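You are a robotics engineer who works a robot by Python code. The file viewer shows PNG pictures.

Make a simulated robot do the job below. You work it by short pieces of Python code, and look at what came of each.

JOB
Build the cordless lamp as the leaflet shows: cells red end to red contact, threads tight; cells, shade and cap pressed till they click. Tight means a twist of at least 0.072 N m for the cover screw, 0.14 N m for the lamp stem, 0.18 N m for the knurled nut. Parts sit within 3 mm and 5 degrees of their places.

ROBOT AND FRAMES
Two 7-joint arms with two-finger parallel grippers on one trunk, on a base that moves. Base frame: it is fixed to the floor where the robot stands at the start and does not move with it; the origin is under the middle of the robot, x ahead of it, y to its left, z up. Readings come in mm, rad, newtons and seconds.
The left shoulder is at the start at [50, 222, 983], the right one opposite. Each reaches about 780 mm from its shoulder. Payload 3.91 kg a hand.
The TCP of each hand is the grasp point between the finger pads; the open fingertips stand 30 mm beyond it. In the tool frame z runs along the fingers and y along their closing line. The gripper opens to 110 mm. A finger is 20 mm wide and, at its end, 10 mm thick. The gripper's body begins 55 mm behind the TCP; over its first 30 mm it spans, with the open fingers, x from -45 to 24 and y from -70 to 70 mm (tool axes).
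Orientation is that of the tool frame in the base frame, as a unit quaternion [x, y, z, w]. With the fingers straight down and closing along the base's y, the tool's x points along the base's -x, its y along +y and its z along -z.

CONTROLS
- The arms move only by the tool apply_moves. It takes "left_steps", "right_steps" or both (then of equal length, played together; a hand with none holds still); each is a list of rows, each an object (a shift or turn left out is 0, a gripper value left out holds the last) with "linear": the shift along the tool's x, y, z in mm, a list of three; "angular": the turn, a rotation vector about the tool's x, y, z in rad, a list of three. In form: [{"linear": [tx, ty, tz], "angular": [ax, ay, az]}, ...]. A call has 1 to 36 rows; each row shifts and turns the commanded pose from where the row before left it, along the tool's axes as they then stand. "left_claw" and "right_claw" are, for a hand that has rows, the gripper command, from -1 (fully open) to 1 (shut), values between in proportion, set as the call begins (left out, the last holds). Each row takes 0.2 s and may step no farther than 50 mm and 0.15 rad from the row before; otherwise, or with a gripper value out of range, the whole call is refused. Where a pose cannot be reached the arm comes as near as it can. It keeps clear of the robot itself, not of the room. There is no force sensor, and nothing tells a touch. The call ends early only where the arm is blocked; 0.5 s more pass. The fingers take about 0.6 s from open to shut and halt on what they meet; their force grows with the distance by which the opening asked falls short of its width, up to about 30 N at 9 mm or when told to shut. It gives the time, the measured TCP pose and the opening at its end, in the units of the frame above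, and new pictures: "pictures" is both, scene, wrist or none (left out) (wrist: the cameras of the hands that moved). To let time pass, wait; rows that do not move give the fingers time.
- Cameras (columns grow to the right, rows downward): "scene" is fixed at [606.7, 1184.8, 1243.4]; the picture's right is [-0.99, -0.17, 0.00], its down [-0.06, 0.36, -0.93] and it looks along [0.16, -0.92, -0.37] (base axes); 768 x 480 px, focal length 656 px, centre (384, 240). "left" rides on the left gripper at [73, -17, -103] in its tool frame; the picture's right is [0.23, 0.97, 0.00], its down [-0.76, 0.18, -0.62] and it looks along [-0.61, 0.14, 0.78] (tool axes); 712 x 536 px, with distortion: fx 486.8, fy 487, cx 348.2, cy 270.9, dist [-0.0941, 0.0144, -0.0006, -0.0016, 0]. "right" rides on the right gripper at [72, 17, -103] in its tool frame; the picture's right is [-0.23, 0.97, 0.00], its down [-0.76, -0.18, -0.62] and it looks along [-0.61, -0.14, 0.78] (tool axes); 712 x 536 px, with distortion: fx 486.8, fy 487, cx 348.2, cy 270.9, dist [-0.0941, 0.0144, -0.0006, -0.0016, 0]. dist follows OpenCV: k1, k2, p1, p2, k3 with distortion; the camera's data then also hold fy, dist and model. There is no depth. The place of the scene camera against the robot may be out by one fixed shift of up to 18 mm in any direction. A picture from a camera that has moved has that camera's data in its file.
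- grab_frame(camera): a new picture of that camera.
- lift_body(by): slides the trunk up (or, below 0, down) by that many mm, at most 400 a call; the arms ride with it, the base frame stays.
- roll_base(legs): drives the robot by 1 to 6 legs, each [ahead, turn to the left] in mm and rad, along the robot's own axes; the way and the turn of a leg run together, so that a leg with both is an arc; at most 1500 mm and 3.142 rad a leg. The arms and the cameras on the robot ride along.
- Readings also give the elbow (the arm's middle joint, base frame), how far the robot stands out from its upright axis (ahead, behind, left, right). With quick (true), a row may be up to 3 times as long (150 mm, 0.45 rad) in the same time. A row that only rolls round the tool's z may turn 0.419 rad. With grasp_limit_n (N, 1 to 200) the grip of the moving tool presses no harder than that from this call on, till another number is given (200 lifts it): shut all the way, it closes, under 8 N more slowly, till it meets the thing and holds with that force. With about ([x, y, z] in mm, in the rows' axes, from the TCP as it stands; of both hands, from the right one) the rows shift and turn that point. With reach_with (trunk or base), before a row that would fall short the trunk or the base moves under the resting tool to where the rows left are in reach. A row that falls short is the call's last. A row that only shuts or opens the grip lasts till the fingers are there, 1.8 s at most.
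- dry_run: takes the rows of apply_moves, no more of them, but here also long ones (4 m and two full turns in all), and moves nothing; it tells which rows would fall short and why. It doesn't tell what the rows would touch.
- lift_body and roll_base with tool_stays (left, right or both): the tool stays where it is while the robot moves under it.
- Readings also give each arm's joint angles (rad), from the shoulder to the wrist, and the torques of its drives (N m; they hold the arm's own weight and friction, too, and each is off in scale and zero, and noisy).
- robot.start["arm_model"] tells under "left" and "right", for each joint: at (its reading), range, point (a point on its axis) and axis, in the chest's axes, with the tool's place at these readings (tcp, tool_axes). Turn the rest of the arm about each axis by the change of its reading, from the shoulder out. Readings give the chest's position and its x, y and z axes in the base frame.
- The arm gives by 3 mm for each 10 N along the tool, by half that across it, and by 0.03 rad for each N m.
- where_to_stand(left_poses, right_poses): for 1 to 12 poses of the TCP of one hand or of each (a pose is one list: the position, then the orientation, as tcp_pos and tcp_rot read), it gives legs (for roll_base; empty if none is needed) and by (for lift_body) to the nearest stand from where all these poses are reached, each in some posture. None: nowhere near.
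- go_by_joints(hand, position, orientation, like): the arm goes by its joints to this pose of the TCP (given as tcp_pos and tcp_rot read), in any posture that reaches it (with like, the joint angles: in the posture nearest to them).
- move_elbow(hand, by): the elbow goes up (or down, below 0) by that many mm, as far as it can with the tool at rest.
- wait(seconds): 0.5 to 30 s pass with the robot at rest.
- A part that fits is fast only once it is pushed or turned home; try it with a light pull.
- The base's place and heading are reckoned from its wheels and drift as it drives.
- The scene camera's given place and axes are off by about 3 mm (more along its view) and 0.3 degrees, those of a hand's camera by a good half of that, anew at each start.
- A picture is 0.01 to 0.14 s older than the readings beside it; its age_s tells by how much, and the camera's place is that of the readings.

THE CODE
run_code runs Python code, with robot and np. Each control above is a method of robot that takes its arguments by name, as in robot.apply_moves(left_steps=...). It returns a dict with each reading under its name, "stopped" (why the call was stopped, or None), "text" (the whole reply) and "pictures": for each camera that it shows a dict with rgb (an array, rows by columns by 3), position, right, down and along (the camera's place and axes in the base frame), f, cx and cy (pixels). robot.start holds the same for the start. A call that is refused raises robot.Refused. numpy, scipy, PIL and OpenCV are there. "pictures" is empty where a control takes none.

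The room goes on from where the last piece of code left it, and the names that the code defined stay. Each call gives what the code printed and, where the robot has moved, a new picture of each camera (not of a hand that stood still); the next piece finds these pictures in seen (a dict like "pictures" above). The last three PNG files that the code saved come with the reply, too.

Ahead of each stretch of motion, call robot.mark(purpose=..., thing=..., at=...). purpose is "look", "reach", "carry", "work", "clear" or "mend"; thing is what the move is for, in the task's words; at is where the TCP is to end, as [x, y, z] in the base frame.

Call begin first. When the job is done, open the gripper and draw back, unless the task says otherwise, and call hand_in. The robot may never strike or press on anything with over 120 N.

Request:
begin()

```text
The code runs in /workdir/runs/start0.
clock: 0.0
left_tcp_pos: [367.6, 368.8, 1064.4]
left_tcp_rot: [-0.001, 1.0, -0.001, 0.0]
left_opening: 110.0
left_joint angles: [-0.182, 2.255, 0.543, 1.566, 2.264, -1.815, 0.34]
left_joint torques: [5.88, 5.47, 3.62, -4.33, -0.13, -0.06, 0.17]
left_elbow: [101.0, 447.4, 1173.3]
right_tcp_pos: [465.2, -10.0, 1054.3]
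right_tcp_rot: [0.0, 1.0, -0.001, 0.0]
right_opening: 109.8
right_joint angles: [2.025, 0.063, -1.354, 0.984, -1.3, 2.011, -2.11]
right_joint torques: [13.3, 1.93, 3.4, -1.92, 0.11, -0.01, 0.01]
right_elbow: [316.4, -221.9, 1115.0]
trunk travel left (down, up): [-225.0, 257.0]
robot x, y, heading: [-1.3, -4.9, 0.002]
stands out: [512.0, 293.0, 517.0, 293.0]
chest position: [0.0, -0.8, 982.3]
chest axes: [[1.0, 0.0, 0.0], [0.0, 1.0, 0.0], [0.0, 0.0, 1.0]]
at 0 s; pictures: scene, right, left
```

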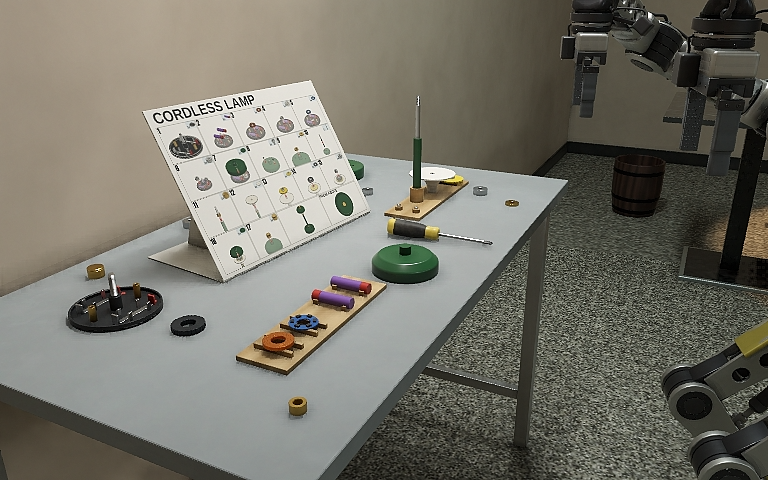

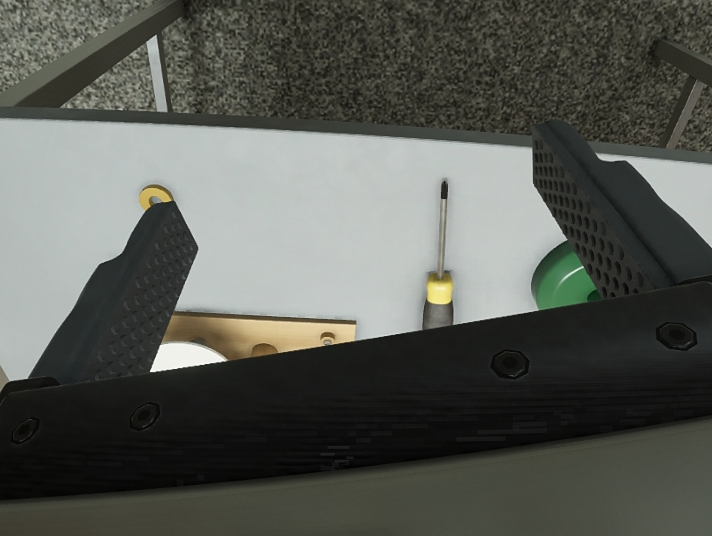

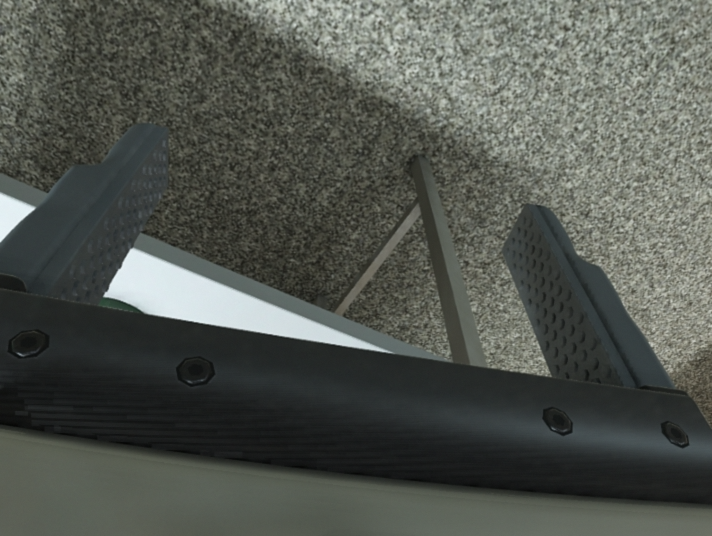

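```python
from PIL import Image
import cv2, json
print(robot.start.keys())
print(robot.start['text'])
print(json.dumps(robot.start['arm_model'],default=str))
for k,p in robot.start['pictures'].items():
    print(k,{a:b for a,b in p.items() if a!='rgb'})
sc=robot.start['pictures']['scene']['rgb']
def crop(img,box,s,name):
    im=Image.fromarray(img).crop(box); im=im.resize((int(im.width*s),int(im.height*s)),Image.LANCZOS); im.save(name)
crop(sc,(130,70,390,290),5,'a.png')
crop(sc,(50,240,400,430),4,'b.png')
crop(sc,(330,80,560,300),5,'c.png')
```

```text
dict_keys(['stopped', 'text', 'clock', 'left_tcp_pos', 'left_tcp_rot', 'left_opening', 'left_joint angles', 'left_joint torques', 'left_elbow', 'right_tcp_pos', 'right_tcp_rot', 'right_opening', 'right_joint angles', 'right_joint torques', 'right_elbow', 'trunk travel left (down, up)', 'robot x, y, heading', 'stands out', 'chest position', 'chest axes', 'pictures', 'arm_model'])
clock: 0.0
left_tcp_pos: [367.6, 368.8, 1064.4]
left_tcp_rot: [-0.001, 1.0, -0.001, 0.0]
left_opening: 110.0
left_joint angles: [-0.182, 2.255, 0.543, 1.566, 2.264, -1.815, 0.34]
left_joint torques: [5.88, 5.47, 3.62, -4.33, -0.13, -0.06, 0.17]
left_elbow: [101.0, 447.4, 1173.3]
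right_tcp_pos: [465.2, -10.0, 1054.3]
right_tcp_rot: [0.0, 1.0, -0.001, 0.0]
right_opening: 109.8
right_joint angles: [2.025, 0.063, -1.354, 0.984, -1.3, 2.011, -2.11]
right_joint torques: [13.3, 1.93, 3.4, -1.92, 0.11, -0.01, 0.01]
right_elbow: [316.4, -221.9, 1115.0]
trunk travel left (down, up): [-225.0, 257.0]
robot x, y, heading: [-1.3, -4.9, 0.002]
stands out: [512.0, 293.0, 517.0, 293.0]
chest position: [0.0, -0.8, 982.3]
chest axes: [[1.0, 0.0, 0.0], [0.0, 1.0, 0.0], [0.0, 0.0, 1.0]]
{"left": {"at": [-0.18099, 2.25444, 0.54262, 1.56608, 2.26387, -1.81532, 0.34016], "range": [[-1.15192, 2.96706], [-0.40143, 2.56563], [-2.56563, 2.56563], [0.03491, 2.51327], [-2.86234, 2.86234], [-2.00713, 2.00713], [-3.00197, 3.00197]], "point": [[50.0, 157.8, 0.0], [50.0, 222.2, 0.0], [60.1, 291.5, 55.5], [102.1, 446.4, 189.7], [188.6, 432.2, 224.5], [367.8, 369.1, 272.0], [367.8, 369.1, 217.0]], "axis": [[0.0, -1.0, 0.0], [0.9837, 0.0, -0.1799], [-0.1137, -0.7752, -0.6214], [0.3884, 0.541, -0.746], [-0.915, 0.3225, -0.2426], [-0.3323, -0.9432, -0.0004], [-0.0005, -0.0003, 1.0]], "slides": [false, false, false, false, false, false, false], "tcp": [367.9, 369.1, 82.0], "tool_axes": [[-1.0, -0.0015, -0.0005], [-0.0015, 1.0, 0.0003], [0.0005, 0.0003, -1.0]]}, "right": {"at": [2.02406, 0.06301, -1.35403, 0.98419, -1.29992, 2.00992, -2.10958], "range": [[-1.15192, 2.96706], [-0.40143, 2.56563], [-2.56563, 2.56563], [0.03491, 2.51327], [-2.86234, 2.86234], [-2.00713, 2.00713], [-3.00197, 3.00197]], "point": [[50.0, -157.8, 0.0], [50.0, -222.2, 0.0], [130.1, -227.9, 39.0], [316.2, -221.5, 134.5], [374.4, -161.8, 178.5], [465.3, -9.6, 261.8], [465.3, -9.6, 206.8]], "axis": [[0.0, -1.0, 0.0], [0.4379, 0.0, -0.899], [0.8972, -0.063, 0.4371], [-0.4399, -0.2146, 0.872], [0.4643, 0.7768, 0.4254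], [-0.8584, 0.513, 0.0002], [-0.0001, 0.0003, -1.0]], "slides": [false, false, false, false, false, false, false], "tcp": [465.3, -9.6, 71.8], "tool_axes": [[-1.0, -0.0001, 0.0001], [-0.0001, 1.0, 0.0003], [-0.0001, 0.0003, -1.0]]}}
scene {'position': array([ 606.7, 1184.8, 1243.4]), 'right': array([-0.9859, -0.1676,  0.    ]), 'down': array([-0.062 ,  0.3649, -0.929 ]), 'along': array([ 0.1557, -0.9158, -0.3702]), 'f': 655.6, 'cx': 384.0, 'cy': 240.0, 'age_s': 0.097}
right {'position': array([ 392.9,    7.5, 1157.7]), 'right': array([2.279e-01, 9.737e-01, 3.000e-04]), 'down': array([ 0.761 , -0.1784,  0.6237]), 'along': array([ 0.6074, -0.1419, -0.7816]), 'f': 486.8, 'cx': 348.2, 'cy': 270.9, 'fy': 487.0, 'dist': array([-0.0941,  0.0144, -0.0006, -0.0016,  0.    ]), 'model': 'radial', 'age_s': 0.021}
left {'position': array([ 296.2,  351.7, 1167. ]), 'right': array([-0.2285,  0.9735, -0.0016]), 'down': array([0.7613, 0.1797, 0.623 ]), 'along': array([ 0.6067,  0.1412, -0.7823]), 'f': 486.8, 'cx': 348.2, 'cy': 270.9, 'fy': 487.0, 'dist': array([-0.0941,  0.0144, -0.0006, -0.0016,  0.    ]), 'model': 'radial', 'age_s': 0.025}
at 0 s; pictures: a.png, b.png, c.png
```

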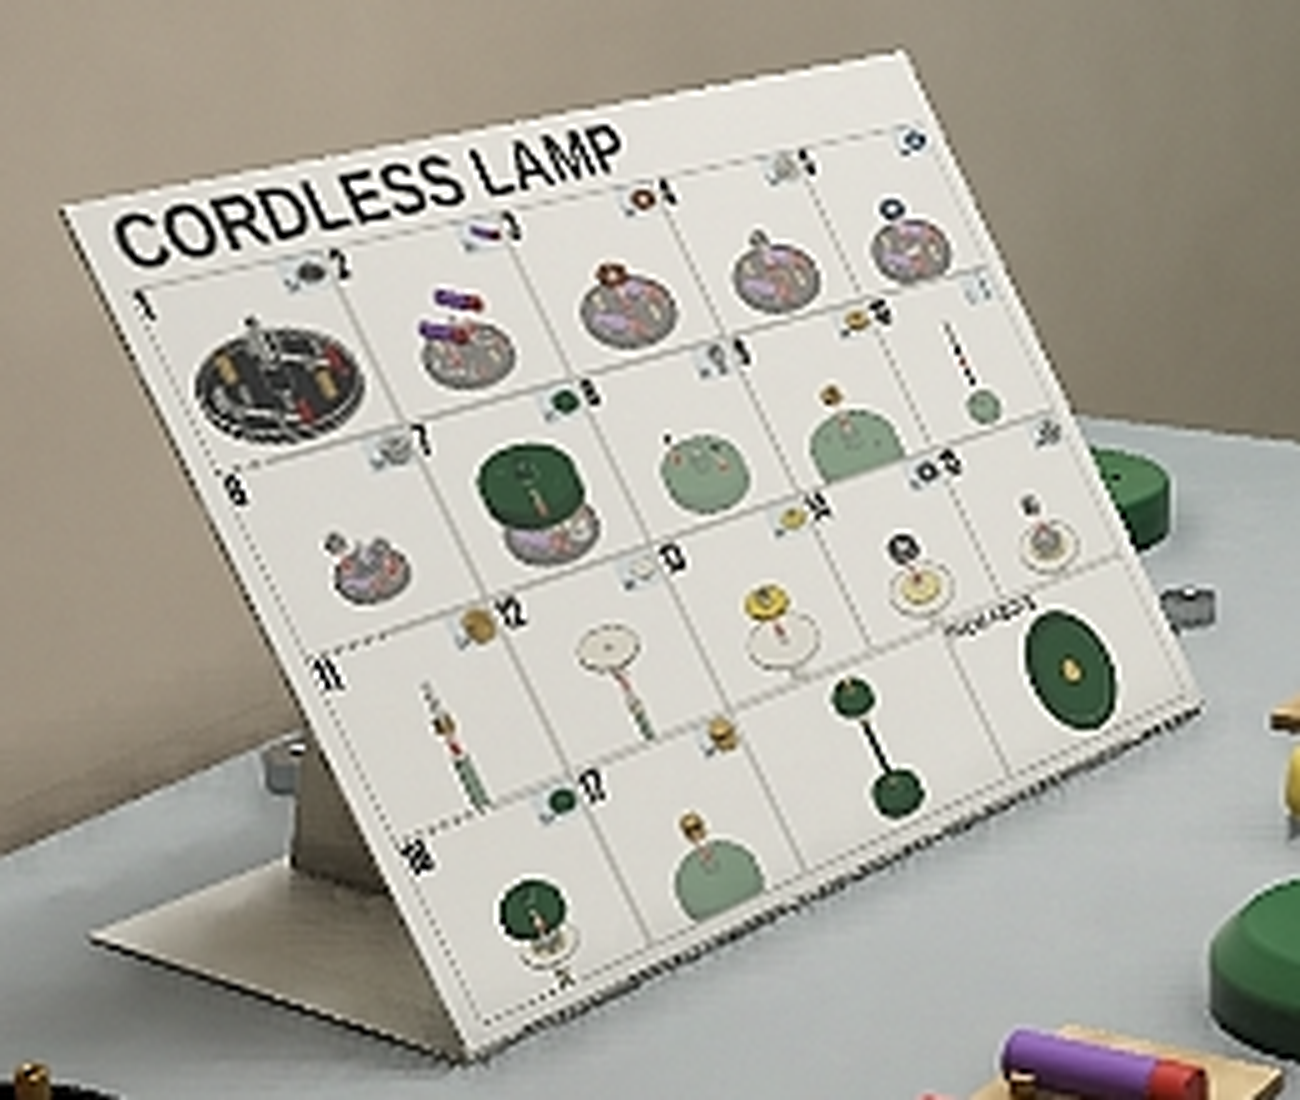

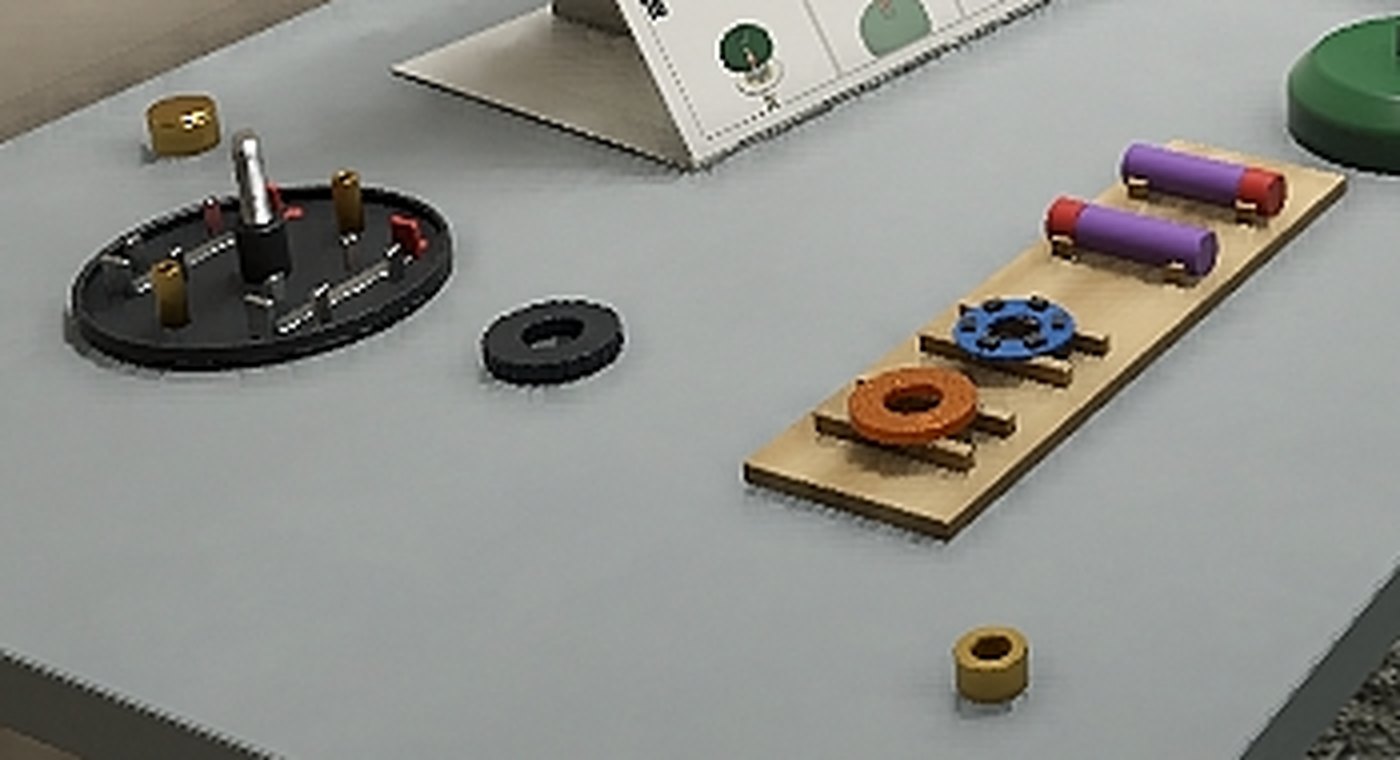

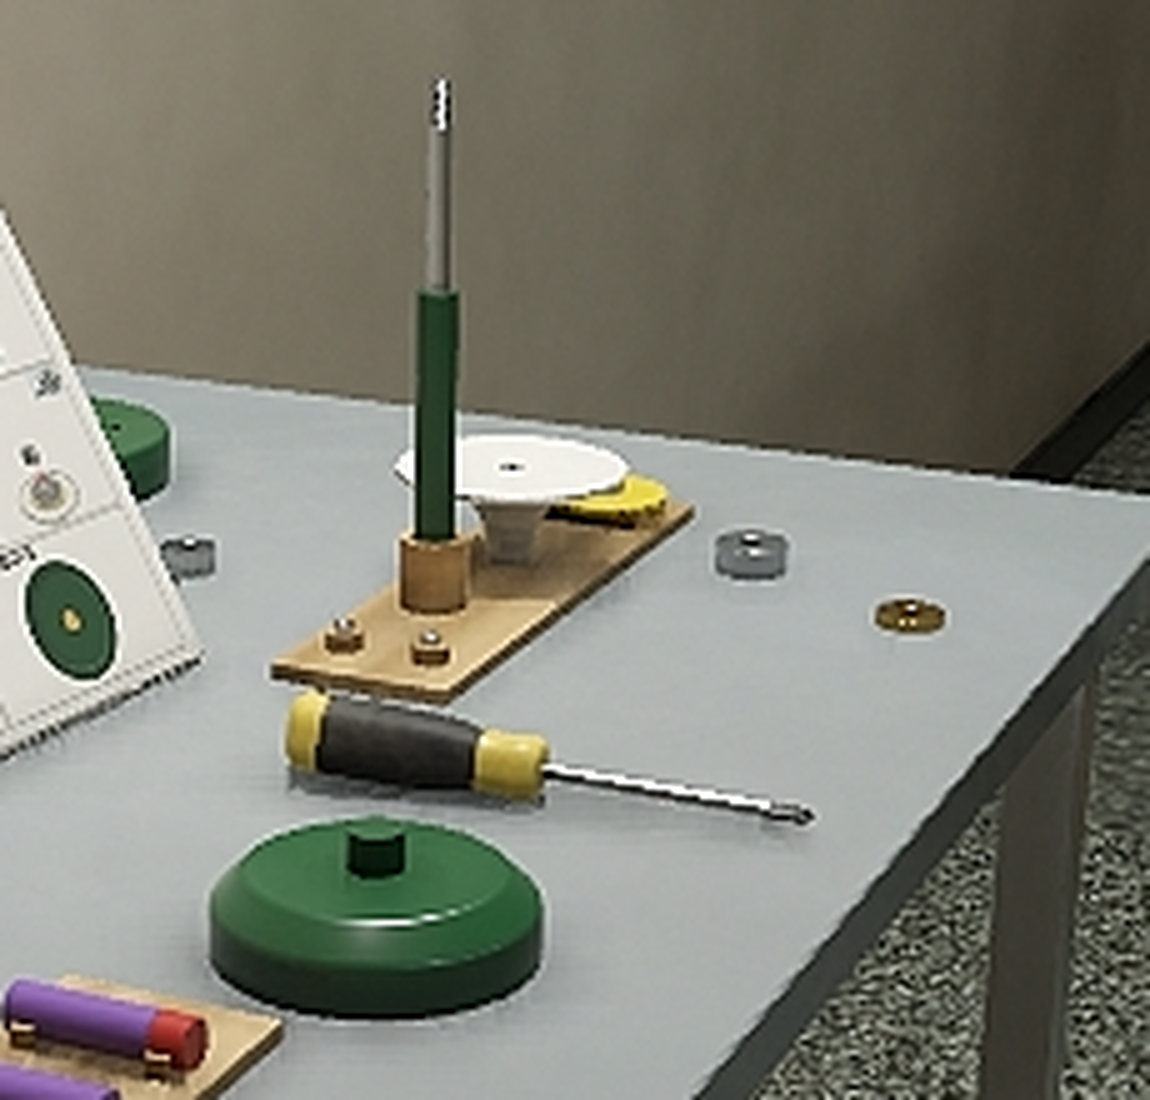

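```python
from scipy.spatial.transform import Rotation as R
np.set_printoptions(precision=2,suppress=True)
def ray(p,u,v):
    if 'dist' in p:
        K=np.array([[p['f'],0,p['cx']],[0,p['fy'],p['cy']],[0,0,1]])
        x,y=cv2.undistortPointsIter(np.array([[[u,v]]],float),K,np.array(p['dist']),None,None,(3,50,1e-9))[0,0]
    else:
        x,y=(u-p['cx'])/p['f'],(v-p['cy'])/p['f']
    d=x*np.array(p['right'])+y*np.array(p['down'])+np.array(p['along'])
    return np.array(p['position'],float),d/np.linalg.norm(d)
def onz(p,u,v,z):
    o,d=ray(p,u,v); return o+d*(z-o[2])/d[2]
def tri(*obs):
    A=np.zeros((3,3));b=np.zeros(3);rs=[]
    for p,u,v in obs:
        o,d=ray(p,u,v);M=np.eye(3)-np.outer(d,d);A+=M;b+=M@o;rs.append((o,M))
    X=np.linalg.solve(A,b)
    return X,[round(float(np.linalg.norm(M@(X-o))),2) for o,M in rs]
def proj(p,X):
    X=np.atleast_2d(np.array(X,float))-np.array(p['position'])
    c=np.stack([X@np.array(p['right']),X@np.array(p['down']),X@np.array(p['along'])],1)
    x=c[:,0]/c[:,2];y=c[:,1]/c[:,2]
    if 'dist' in p:
        k1,k2,p1,p2,k3=p['dist'];r2=x*x+y*y;f=1+k1*r2+k2*r2*r2+k3*r2**3
        x,y=x*f+2*p1*x*y+p2*(r2+2*x*x),y*f+p1*(r2+2*y*y)+2*p2*x*y
        return np.stack([x*p['f']+p['cx'],y*p['fy']+p['cy']],1)
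    return np.stack([x*p['f']+p['cx'],y*p['f']+p['cy']],1)
S0=robot.start['pictures']['scene'];R0=robot.start['pictures']['right'];L0=robot.start['pictures']['left']
print('tip',tri((S0,492.5,243.5),(R0,444.5,179)))
print('washer',tri((S0,512,203),(R0,156,198)))
print('screw',tri((S0,416,207.5),(R0,328,341)))
print('board corner',tri((S0,420.3,218.3),(R0,356,321)))
# average several scene frames
fr=[robot.grab_frame(camera='scene') for i in range(6)]
print(fr[0].keys())
```

```text
tip (array([598.79,  43.03, 789.46]), [1.79, 1.79])
washer (array([ 560.12, -204.5 ,  788.6 ]), [1.34, 1.34])
screw (array([757.55, -99.72, 801.39]), [0.04, 0.04])
board corner (array([744.82, -66.31, 790.69]), [0.6, 0.6])
dict_keys(['stopped', 'text', 'taken', 'pictures'])
at 0 s; pictures: none, as the robot has not moved
```

```python
av=np.mean([f['pictures']['scene']['rgb'].astype(float) for f in fr]+[sc.astype(float)],0).astype(np.uint8)
print([ (f['pictures']['scene']['rgb'].astype(float)-sc).std() for f in fr])
ZT=783
pts={'base':(115.5,313),'blackring':(188,328),'brasscap':(95,275),'brass sleeve':(297.5,410),'orange':(278,348),'blue':(304,330),'cell1':(333,307),'cell2':(351,293),'cover':(405,268),'driver handle end':(390,233),'stem':(417,200),'white':(432,191),'yellow':(452,185),'grey1':(480,193),'washer':(512,204),'grey2':(368,194),'shade':(350,177),'grey3':(186,227),
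'leaf BL':(223.5,282),'leaf BR':(370.5,211.5),'leaf back':(148,257.5),'tab c1':(568,180),'tab c2':(0,385),'tab c3':(340,480),'tab c4':(0,297),'tab c5':(350,154),'board1 a':(236,360),'b':(287,375),'c':(387,287),}
for k,(u,v) in pts.items(): print(k,onz(S0,u,v,ZT))
crop(av,(130,70,390,290),5,'a.png')
# bird's-eye
xs=np.arange(1300,450,-0.8);ys=np.arange(750,-650,-0.8)
X,Y=np.meshgrid(xs,ys,indexing='ij')
uv=proj(S0,np.stack([X.ravel(),Y.ravel(),np.full(X.size,ZT)],1)).astype(np.float32)
bv=cv2.remap(av,uv[:,0].reshape(X.shape),uv[:,1].reshape(X.shape),cv2.INTER_CUBIC)
Image.fromarray(bv).save('b.png')
```

```text
[np.float64(1.098812259486322), np.float64(1.0990203167665986), np.float64(1.0986875364790554), np.float64(1.0996024614969395), np.float64(1.099738335066437), np.float64(1.098561549108818)]
base [1143.82  400.82  783.  ]
blackring [1018.01  425.02  783.  ]
brasscap [1250.47  282.81  783.  ]
brass sleeve [809.9  582.78 783.  ]
orange [874.97 455.72 783.  ]
blue [854.13 402.94 783.  ]
cell1 [830.45 328.15 783.  ]
cell2 [813.81 277.17 783.  ]
cover [743.15 167.59 783.  ]
driver handle end [794.98   7.57 783.  ]
stem [ 768.02 -205.13  783.  ]
white [ 741.64 -277.6   783.  ]
yellow [ 699.08 -333.46  783.  ]
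grey1 [ 630.63 -280.87  783.  ]
washer [ 558.55 -212.26  783.  ]
grey2 [ 884.6 -230.   783. ]
shade [ 955.43 -359.29  783.  ]
grey3 [1201.78   43.    783.  ]
leaf BL [1027.86  272.61  783.  ]
leaf BR [ 856.15 -110.92  783.  ]
leaf back [1199.91  199.04  783.  ]
tab c1 [ 420.51 -423.55  783.  ]
tab c2 [1182.09  595.43  783.  ]
tab c3 [735.8  685.06 783.  ]
tab c4 [1349.69  382.46  783.  ]
tab c5 [1005.23 -585.67  783.  ]
board1 a [919.39 493.51 783.  ]
b [843.5  515.83 783.  ]
c [761.37 246.28 783.  ]
at 0 s; pictures: a.png, b.png
```

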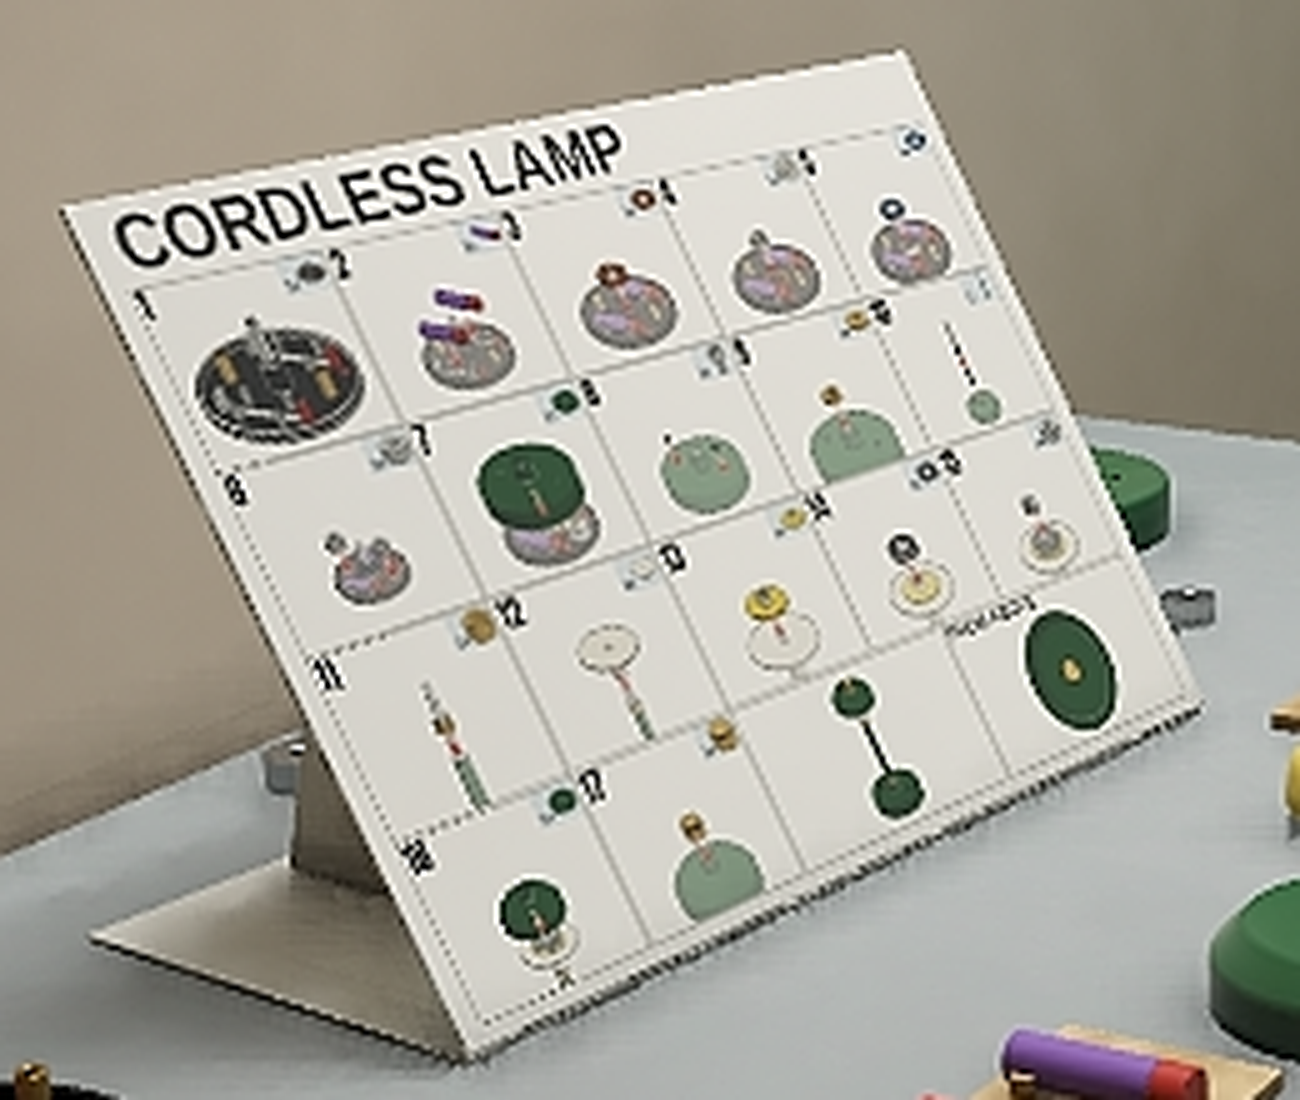

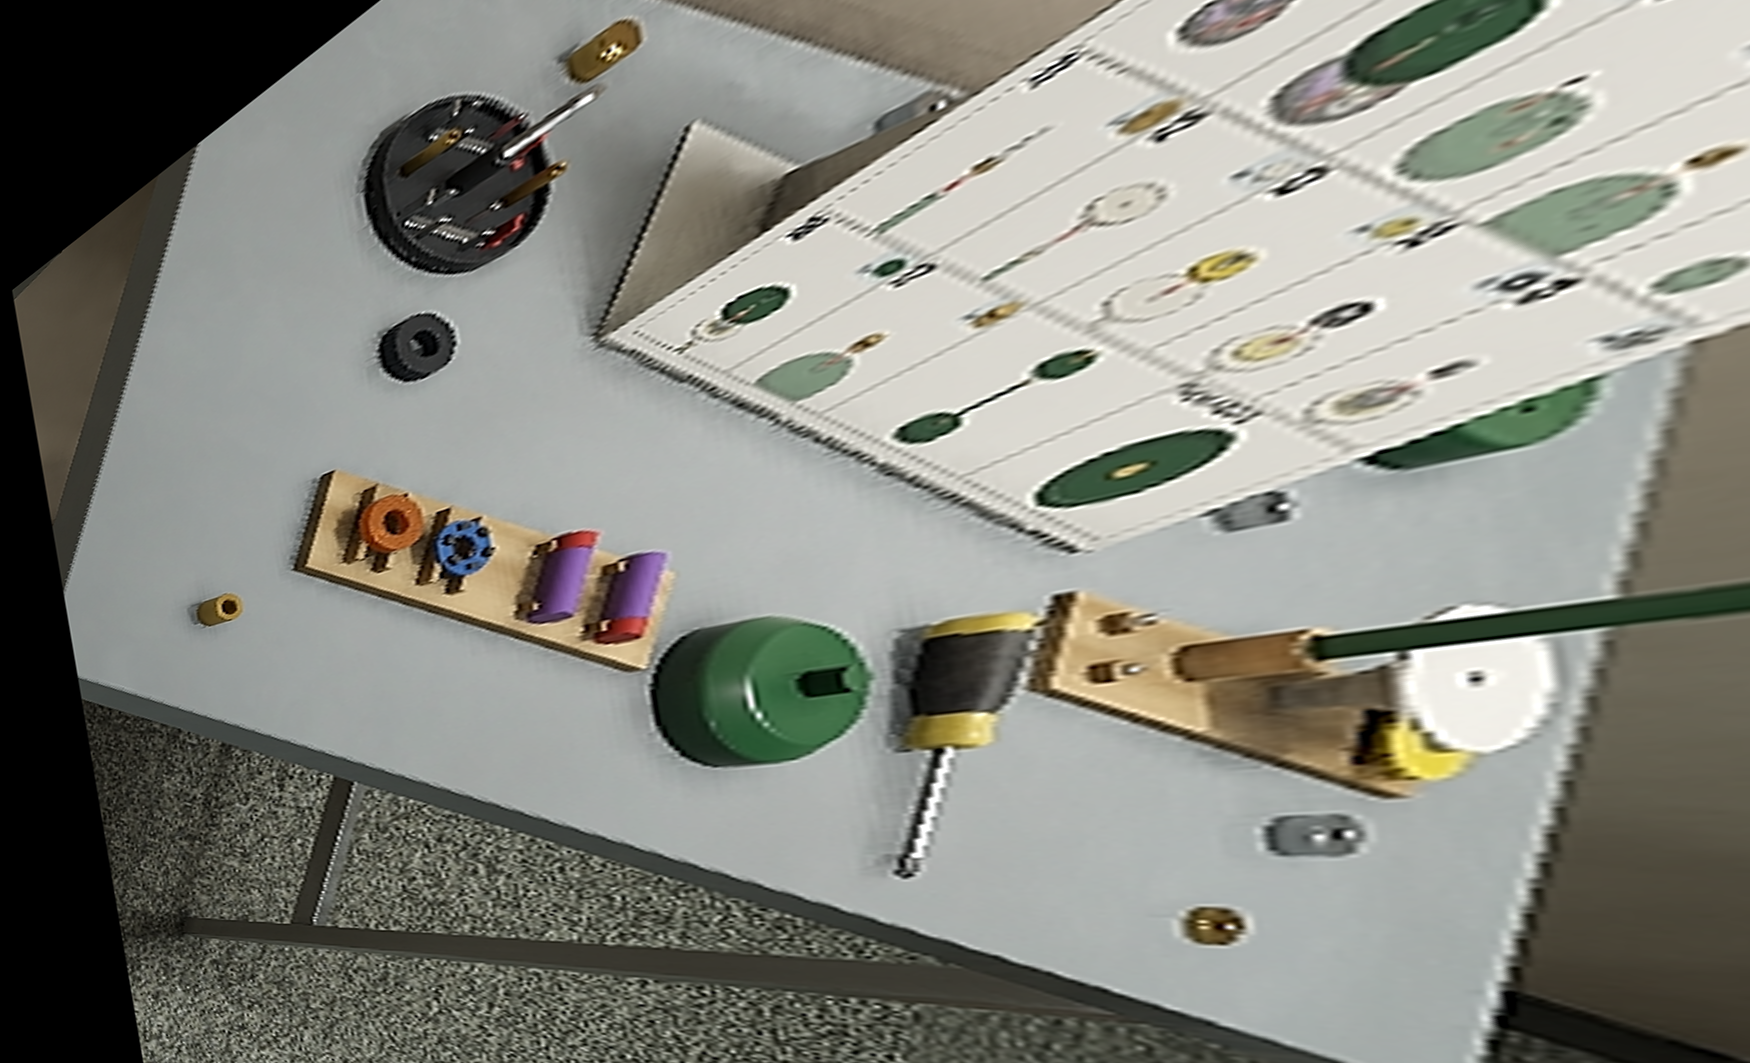

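```python
O=np.array([420.5,-423.5]);ang=np.arctan2(-(735.8-420.5),685.06+423.55);ed=np.array([np.cos(ang),np.sin(ang)]);et=np.array([-ed[1],ed[0]])
print(np.degrees(ang))
def td(P): P=np.array(P)[:2]-O; return np.array([P@et,P@ed])
def xy(t,d): return O+t*et+d*ed
for n,(u,v) in dict(corner=(568,151),wall=(538,176),leg=(521,447),wall2=(680,160)).items(): print(n,onz(S0,u,v,0),td(onz(S0,u,v,0)))
for n in ['tab c2','tab c4','tab c5','tab c3']: print(n,td(onz(S0,*pts[n],ZT)))
print('robot',td([0,0]))
for y in (-60,0,60,100):
    o,d=ray(S0,663,390); print('knee',o+d*(y-o[1])/d[1])
BL=onz(S0,223.5,282,ZT);BR=onz(S0,370.5,211.5,ZT);e=(BL-BR)/np.linalg.norm(BL-BR)
for P,(u,v) in ((BL,(142,111.5)),(BR,(310.5,80))):
    o,d=ray(S0,u,v); T=o+d*((P-o)@e)/(d@e); print(T,np.linalg.norm(T-P),td(T))
def down(yaw,tilt=0):
    # fingers down, tool -x toward heading yaw; tilt leans fingers forward
    return R.from_euler('z',yaw)*R.from_euler('y',-tilt)*R.from_quat([0,1,0,0])
def pose(P,r): return [float(a) for a in P]+[float(a) for a in r.as_quat()]
for n,P in dict(base=(1144,401,810),cap=(1250,283,810),grey3=(1202,43,810),shade=(955,-359,810),grey2=(885,-230,810)).items():
  for tl in (0,0.5):
    r=robot.where_to_stand(left_poses=[pose(P,down(ang,tl))]); print(n,tl,r['text'])
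crop(av,(560,0,768,480),3,'a.png')
```

```text
-15.876293053717669
corner [   33.18 -3972.37     0.  ] [-3519.45   598.29]
wall [  296.04 -3222.72     0.  ] [-2726.49   646.05]
leg [ 475.71 -381.08    0.  ] [55.91 41.5 ]
wall2 [ -757.85 -3830.65     0.  ] [-3599.54  -201.34]
tab c2 [1188.41  453.8 ]
tab c4 [1029.41  673.27]
tab c5 [  3.98 606.79]
tab c3 [1152.53    0.01]
robot [ 292.31 -520.31]
knee [223.67 -60.   440.63]
knee [242.14   0.   479.32]
knee [260.6   60.   518.02]
knee [272.91 100.   543.81]
[1166.52  210.53 1045.37] 303.17857001628437 [813.93 544.12]
[ 994.03 -172.65 1045.88] 303.2017018454655 [398.17 483.03]
base 0 legs: [[0.0, 0.405], [571.2, 0.0], [0.0, -0.929]]
by: -100.0
base 0.5 legs: [[0.0, 0.464], [503.1, 0.0], [0.0, -0.988]]
by: 0.0
cap 0 legs: [[0.0, 0.405], [571.2, 0.0], [0.0, -1.452]]
by: -100.0
cap 0.5 legs: [[0.0, 0.405], [571.2, 0.0], [0.0, -1.452]]
by: -100.0
grey3 0 legs: [[450.0, 0.0], [0.0, -1.047]]
by: -100.0
grey3 0.5 legs: [[450.0, 0.0], [0.0, -1.047]]
by: -100.0
shade 0 legs: [[0.0, -1.004], [977.9, 0.0], [0.0, 1.004]]
by: 0.0
shade 0.5 legs: [[0.0, -0.244], [309.2, 0.0], [0.0, -0.803]]
by: 0.0
grey2 0 legs: [[0.0, -0.588], [270.4, 0.0], [0.0, -0.459]]
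by: 0.0
grey2 0.5 legs: [[0.0, -0.197], [382.4, 0.0], [0.0, -0.065]]
by: 0.0
at 0 s; pictures: scene, a.png
```

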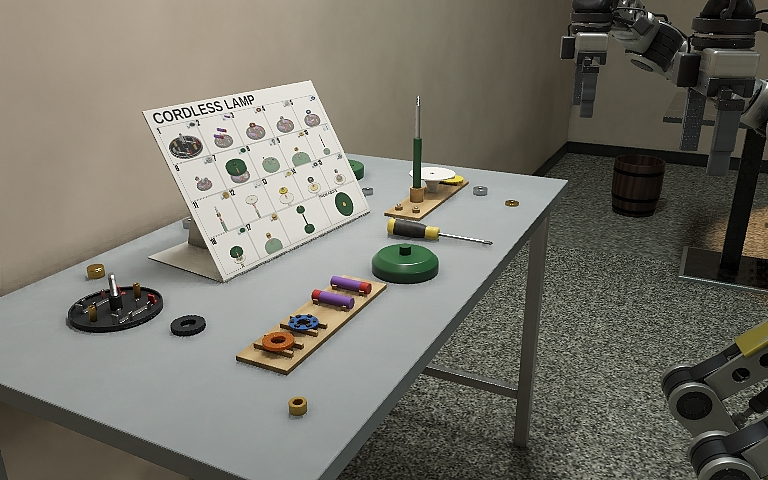

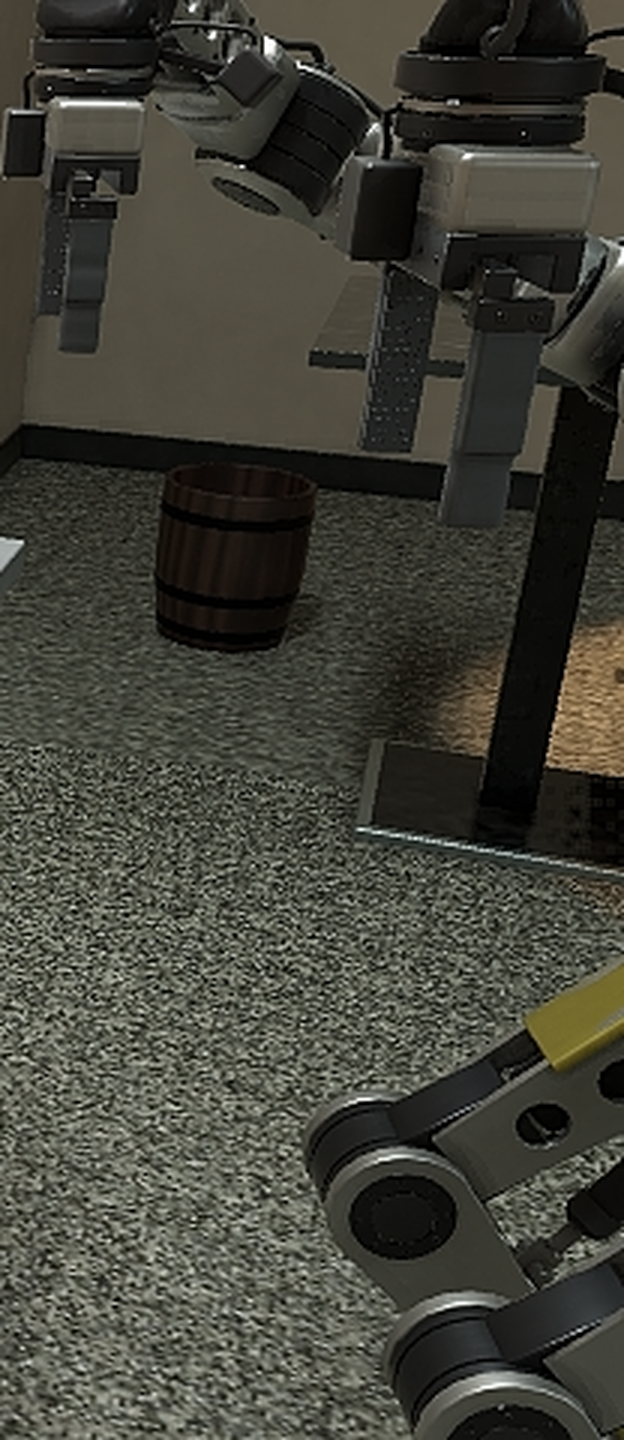

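```python
import time
AM=robot.start['arm_model']
def fk(h,q,allp=False):
    m=AM[h];Rm=np.eye(3);t=np.zeros(3);P=[];A=[]
    for a,p,dq in zip(m['axis'],m['point'],np.array(q)-np.array(m['at'])):
        a=np.array(a)/np.linalg.norm(a);p=np.array(p)
        P.append(Rm@p+t);A.append(Rm@a)
        Ri=R.from_rotvec(a*dq).as_matrix()
        t=Rm@(p-Ri@p)+t;Rm=Rm@Ri
    T=Rm@np.array(m['tcp'])+t;Ro=Rm@np.array(m['tool_axes']).T
    return (T,Ro,np.array(P),np.array(A)) if allp else (T,Ro)
for h in ('left','right'):
    T,Ro,P,A=fk(h,np.zeros(7),True);print(h,T);print(Ro);print(P);print(A)
    for q4 in (0.035,0.2,0.3,0.5,1,2.5):
        T,Ro,P,A=fk(h,[0,0,0,q4,0,0,0],True);print(q4,np.linalg.norm(P[5]-P[1]))
o,d=ray(S0,418,96);print(o+d*(-180-o[1])/d[1])
o,d=ray(S0,417.5,138.5);print(o+d*(-180-o[1])/d[1])
print(onz(S0,417,200,791))
print([m for m in dir(robot) if not m.startswith('_')])
```

```text
left [  50.04  222.31 -775.6 ]
[[-1. -0. -0.]
 [-0.  1.  0.]
 [ 0.  0. -1.]]
[[  50.    157.8     0.  ]
 [  50.    222.2     0.  ]
 [  49.96  222.16  -89.36]
 [  70.03  222.18 -297.6 ]
 [  50.03  222.24 -389.77]
 [  50.04  222.33 -585.6 ]
 [  50.02  222.32 -640.6 ]]
[[ 0. -1.  0.]
 [ 1.  0.  0.]
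 [-0. -0.  1.]
 [-0. -1. -0.]
 [-0. -0.  1.]
 [-0. -1. -0.]
 [ 0. -0.  1.]]
0.035 586.210720786203
0.2 586.6705650631854
0.3 585.0066017341541
0.5 577.3010438313647
1 533.118651064246
2.5 222.81710732543107
right [  50.07 -222.39 -775.57]
[[-1.  0.  0.]
 [ 0.  1. -0.]
 [-0. -0. -1.]]
[[  50.   -157.8     0.  ]
 [  50.   -222.2     0.  ]
 [  49.99 -222.28  -89.27]
 [  70.04 -222.32 -297.58]
 [  50.   -222.28 -389.7 ]
 [  50.03 -222.35 -585.57]
 [  50.05 -222.34 -640.57]]
[[ 0. -1.  0.]
 [-1.  0. -0.]
 [ 0. -0. -1.]
 [ 0. -1.  0.]
 [ 0. -0. -1.]
 [-0. -1.  0.]
 [ 0. -0. -1.]]
0.035 586.1820938963065
0.2 586.644786343674
0.3 584.9826347003877
0.5 577.2808726405578
1 533.1087471678989
2.5 222.8386903939511
[ 767.26 -180.   1017.69]
[ 766.61 -180.    928.42]
[ 765.22 -180.97  791.  ]
['Refused', 'start']
at 0 s; pictures: none, as the robot has not moved
```

```python
from scipy.spatial.transform import Slerp
from scipy.optimize import least_squares
ST=dict(robot.start)
LOG=[]
def upd(r):
    for k,v in r.items():
        if k not in('pictures','text'): ST[k]=v
    if r.get('stopped'): print('STOPPED:',r['stopped'])
    LOG.append({k:v for k,v in r.items() if k!='pictures'})
    return r
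def tcp(h): return np.array(ST[h+'_tcp_pos'],float),R.from_quat(ST[h+'_tcp_rot'])
def show(h=None):
    for hh in ([h] if h else ['left','right']):
        P,r=tcp(hh);print(hh,P,'td',td(P),'z-axis',np.round(r.apply([0,0,1]),3).tolist(),'open',ST[hh+'_opening'],'q',ST[hh+'_joint angles'],'elbow',ST[hh+'_elbow'])
    print('base',ST['robot x, y, heading'],'chest',ST['chest position'],'t',ST['clock'])
def sim_legs(legs,s):
    x,y,h=s
    for a,t in legs:
        if abs(t)<1e-6: x+=a*np.cos(h);y+=a*np.sin(h)
        else: r=a/t;x+=r*(np.sin(h+t)-np.sin(h));y-=r*(np.cos(h+t)-np.cos(h))
        h+=t
    return np.array([x,y,h])
goal=np.r_[xy(600,-250),ang];s0=ST['robot x, y, heading']
f=lambda v:[[80,v[0]],[v[1],0],[110,ang-s0[2]-v[0]]]
sol=least_squares(lambda v:(sim_legs(f(v),s0)-goal)[:2],[0.6,250]);legs=[[float(a),float(b)] for a,b in f(sol.x)];print(legs,goal)
robot.mark(purpose='look',thing='leaflet',at=[float(a) for a in xy(590,215)]+[1054.0])
r=upd(robot.roll_base(legs=legs));print(r['text']);show()
```

```text
[[80.0, 0.780571780230591], [242.30733658367893, 0.0], [110.0, -1.0596653670294693]] [344.17 222.    -0.28]
clock: 6.7
left_tcp_pos: [793.4, 501.1, 1064.8]
left_tcp_rot: [0.127, 0.992, 0.0, 0.0]
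left_opening: 110.0
left_joint angles: [-0.18, 2.253, 0.541, 1.566, 2.264, -1.815, 0.339]
left_joint torques: [6.54, 4.83, 3.61, -4.14, -0.18, 0.01, 0.19]
left_elbow: [556.8, 645.4, 1173.2]
right_tcp_pos: [789.8, 110.5, 1055.6]
right_tcp_rot: [0.129, 0.992, 0.0, 0.0]
right_opening: 109.8
right_joint angles: [2.023, 0.065, -1.354, 0.986, -1.3, 2.011, -2.108]
right_joint torques: [13.5, 1.43, 3.64, -1.78, 0.06, 0.06, -0.02]
right_elbow: [592.4, -57.0, 1118.2]
trunk travel left (down, up): [-225.0, 257.0]
robot x, y, heading: [346.2, 239.8, -0.261]
stands out: [512.0, 293.0, 518.0, 293.0]
chest position: [344.3, 238.9, 982.3]
chest axes: [[0.9667, -0.256, 0.0001], [0.256, 0.9667, 0.0], [-0.0001, 0.0, 1.0]]
left [ 793.4  501.1 1064.8] td [991.34 105.74] z-axis [0.0, 0.0, -1.0] open 110.0 q [-0.18, 2.253, 0.541, 1.566, 2.264, -1.815, 0.339] elbow [556.8, 645.4, 1173.2]
right [ 789.8  110.5 1055.6] td [614.66 209.13] z-axis [0.0, 0.0, -1.0] open 109.8 q [2.023, 0.065, -1.354, 0.986, -1.3, 2.011, -2.108] elbow [592.4, -57.0, 1118.2]
base [346.2, 239.8, -0.261] chest [344.3, 238.9, 982.3] t 6.7
at 7 s; pictures: scene, right, left
```

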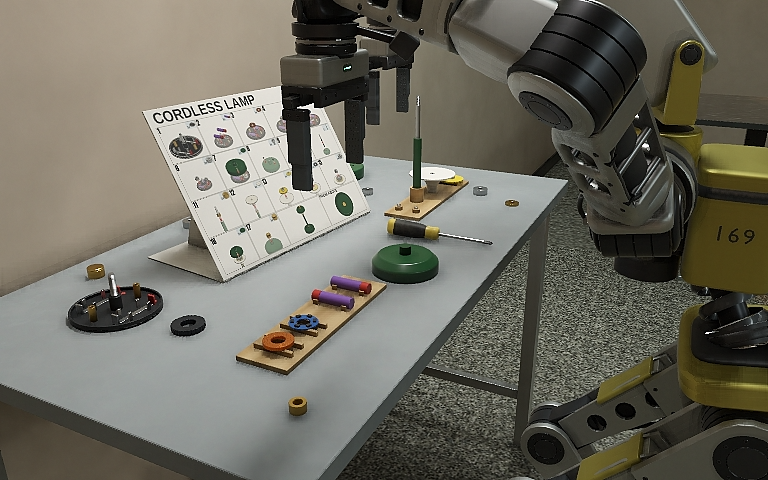

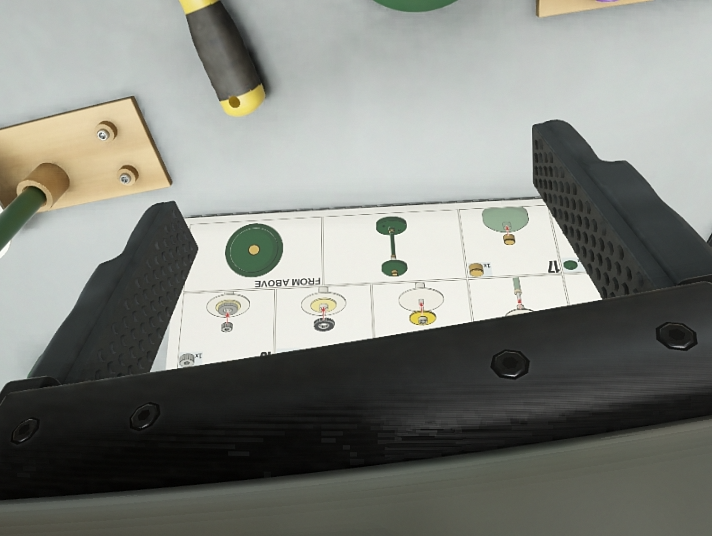

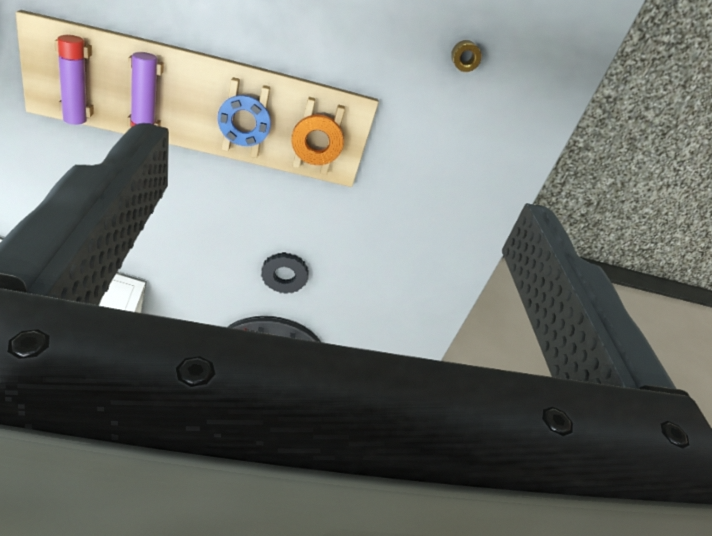

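```python
PICS={'L1':seen['left'],'R1':seen['right'],'S1':seen['scene'],'S0':S0,'R0':R0,'L0':L0}
def path(start,wps,v=40.,w=0.13,wz=0.38,blend=25.,ease=True,nmin=1):
    """poses (P,R) sampled per row along waypoints, corners rounded, eased"""
    pts=[start]+list(wps);Ps=[];Qs=[]
    for (P0,r0),(P1,r1) in zip(pts[:-1],pts[1:]):
        rv=(r0.inv()*r1).as_rotvec();n=max(2,int(max(np.linalg.norm(np.array(P1)-P0),np.linalg.norm(rv)*v/w)))
        for s in np.arange(n)/n:
            Ps.append(np.array(P0)+s*(np.array(P1)-P0));Qs.append((r0*R.from_rotvec(rv*s)).as_quat())
    Ps.append(np.array(pts[-1][0],float));Qs.append(pts[-1][1].as_quat())
    Ps=np.array(Ps);Qs=np.array(Qs)
    for i in range(1,len(Qs)):
        if Qs[i]@Qs[i-1]<0:Qs[i]*=-1
    if len(wps)>1 and blend>0:
        A=np.c_[Ps,Qs];B=A.copy();N=len(A)
        for i in range(N):
            k=int(min(blend,i,N-1-i));B[i]=A[i-k:i+k+1].mean(0)
        Ps,Qs=B[:,:3],B[:,3:]/np.linalg.norm(B[:,3:],axis=1)[:,None]
    Rs=R.from_quat(Qs)
    c=np.maximum(np.linalg.norm(np.diff(Ps,axis=0),axis=1)/v,(Rs[:-1].inv()*Rs[1:]).magnitude()/w)+1e-9
    c=np.r_[0,np.cumsum(c)];tot=c[-1]
    n=max(nmin,int(np.ceil(tot+(1.5 if ease and tot>0.6 else 0))))
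    wt=np.ones(n)
    if ease and n>=3:
        wt[0]=0.55;wt[-1]=0.35
        if n>=4: wt[-2]=0.7
    s=np.cumsum(wt)/wt.sum()*tot
    sl=Slerp(c,Rs)
    return [(np.array([np.interp(a,c,Ps[:,k]) for k in range(3)]),sl(min(a,tot))) for a in s]
def torows(start,poses):
    rows=[];P,r=start
    for P1,r1 in poses:
        rows.append({'linear':[float(a) for a in r.inv().apply(P1-P)],'angular':[float(a) for a in (r.inv()*r1).as_rotvec()]});P,r=P1,r1
    return rows
def run(rows,claw={},pictures=None,**kw):
    n=max(len(x) for x in rows.values());rows={h:x+[{}]*(n-len(x)) for h,x in rows.items()}
    k=int(np.ceil(n/36));m=int(np.ceil(n/k))
    for i in range(0,n,m):
        a={h+'_steps':[s if s else {'linear':[0,0,0]} for s in x[i:i+m]] for h,x in rows.items()}
        a.update({h+'_claw':float(c) for h,c in claw.items() if c is not None})
        if pictures and i+m>=n:a['pictures']=pictures
        r=upd(robot.apply_moves(**a,**kw))
        if r.get('stopped'): print(r['text']);break
    return r
def op(mm): return float(np.clip(1-2*mm/110,-1,1))
def mv(h,wps,claw=None,pictures=None,kw={},**pk):
    s=tcp(h);return run({h:torows(s,path(s,wps,**pk))},{h:claw},pictures,**kw)
def dry(h,wps,**pk):
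    s=tcp(h);rows=torows(s,[(np.array(P,float),r) for P,r in wps]);r=robot.dry_run(**{h+'_steps':rows});print(r['text'])
def mark(p,t,at): robot.mark(purpose=p,thing=t,at=[round(float(a),1) for a in at])
# camera mounts in the tool frame
CAM={}
for h,p in (('left',L0),('right',R0)):
    P=np.array(robot.start[h+'_tcp_pos']);r=R.from_quat(robot.start[h+'_tcp_rot'])
    CAM[h]=(r.inv().apply(p['position']-P),r.inv().apply(np.array([p['right'],p['down'],p['along']])))
    print(h,CAM[h])
def vcam(h,P,r):
    c,A=CAM[h];A=r.apply(A);d={k:v for k,v in R0.items() if k!='rgb'};d.update(position=np.array(P)+r.apply(c),right=A[0],down=A[1],along=A[2]);return d
TL=np.array([1166.52,210.53,1045.37]);TR=np.array([994.03,-172.65,1045.88])
def leaf(a,b): return TL+(TR-TL)*a+(BL-TL)*b
nl=np.cross(TR-TL,BL-TL);nl/=np.linalg.norm(nl);nl*=np.sign(nl[2]);print(nl)
print('BR err',tri((S0,370.5,211.5),(PICS['R1'],190,217)))
def lookpose(h,X,dist,yaw,tilt,uv):
    r=down(yaw,tilt);c=vcam(h,np.zeros(3),r);o,d=ray(c,*uv);return X-d*dist-o,r
yl=np.arctan2(-nl[1],-nl[0]);print(yl)
for a in (0.72,0.3):
    P,r=lookpose('right',leaf(a,0.5),300,yl+0.2,0.55,(362,165));c=vcam('right',P,r);print(P,td(P),c['position'],(P+r.apply([0,0,30])-TL)@nl)
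    print(proj(c,[leaf(x,y) for x in (0,.2,.4,.6,.8,1) for y in (.14,.36,.56,.76,.97)]).reshape(6,10).round())
```

```text
left (array([  71.43,  -17.16, -102.57]), array([[ 0.23,  0.97, -0.  ],
       [-0.76,  0.18, -0.62],
       [-0.61,  0.14,  0.78]]))
right (array([  72.3 ,   17.29, -103.43]), array([[-0.23,  0.97, -0.  ],
       [-0.76, -0.18, -0.62],
       [-0.61, -0.14,  0.78]]))
[-0.79  0.36  0.5 ]
BR err (array([856.43, -86.04, 793.34]), [5.28, 5.28])
-0.4236847271516362
[ 840.63    0.09 1024.88] [522.36 288.22] [ 731.64   42.61 1075.27] 145.8329976781201
[[788. 283. 792. 190. 793. 102. 792.  10. 789. -88.]
 [689. 297. 690. 201. 689. 108. 685.  12. 679. -90.]
 [577. 313. 575. 212. 571. 116. 565.  17. 556. -89.]
 [456. 328. 449. 226. 441. 127. 432.  24. 422. -85.]
 [327. 344. 315. 241. 303. 140. 291.  36. 279. -75.]
 [195. 360. 178. 256. 163. 156. 148.  51. 134. -60.]]
[ 913.07  161.02 1024.67] [696.97 313.88] [ 804.09  203.55 1075.06] 145.83299767812005
[[ 566.  314.  563.  214.  558.  117.  552.   17.  543.  -89.]
 [ 443.  330.  436.  227.  428.  128.  418.   25.  408.  -84.]
 [ 314.  346.  301.  242.  289.  142.  277.   37.  264.  -74.]
 [ 182.  361.  165.  258.  149.  157.  134.   53.  119.  -58.]
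 [  54.  375.   32.  273.   13.  175.   -5.   72.  -21.  -38.]
 [ -66.  387.  -92.  288. -114.  192. -134.   92. -154.  -16.]]
at 7 s; pictures: none, as the robot has not moved
```

```python
def rectleaf(p,name,a0=0,a1=1,b0=0,b1=1,s=4.0):
    W=int(420*(a1-a0)*s);H=int(303*(b1-b0)*s)
    A,B=np.meshgrid(np.linspace(a0,a1,W),np.linspace(b0,b1,H))
    X=TL+A.reshape(-1,1)*(TR-TL)+B.reshape(-1,1)*(BL-TL)
    uv=proj(p,X).astype(np.float32)
    Image.fromarray(cv2.remap(p['rgb'],uv[:,0].reshape(H,W),uv[:,1].reshape(H,W),cv2.INTER_LANCZOS4)).save(name)
def grab(cam,n=3):
    fs=[robot.grab_frame(camera=cam)['pictures'][cam] for i in range(n)]
    p=dict(fs[-1]);p['rgb']=np.mean([f['rgb'].astype(float) for f in fs],0).round().astype(np.uint8);return p
P,r=lookpose('right',leaf(0.3,0.46),325,yl+0.1,0.55,(362,165));print(P)
mark('look','leaflet',P)
mv('right',[(P,r)]);show('right')
PICS['R2']=grab('right');rectleaf(PICS['R2'],'a.png',-0.05,0.8,0,1,4.2)
```

```text
[ 903.34  179.97 1048.55]
right [ 902.7  180.2 1048.4] td [712.58 298.66] z-axis [0.499, -0.165, -0.851] open 109.8 q [2.108, -0.237, -1.639, 0.73, -1.548, 1.543, -2.121] elbow [594.1, 33.8, 1127.9]
base [346.3, 239.8, -0.263] chest [344.5, 238.9, 982.5] t 8.4
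at 8 s; pictures: scene, right, a.png
```

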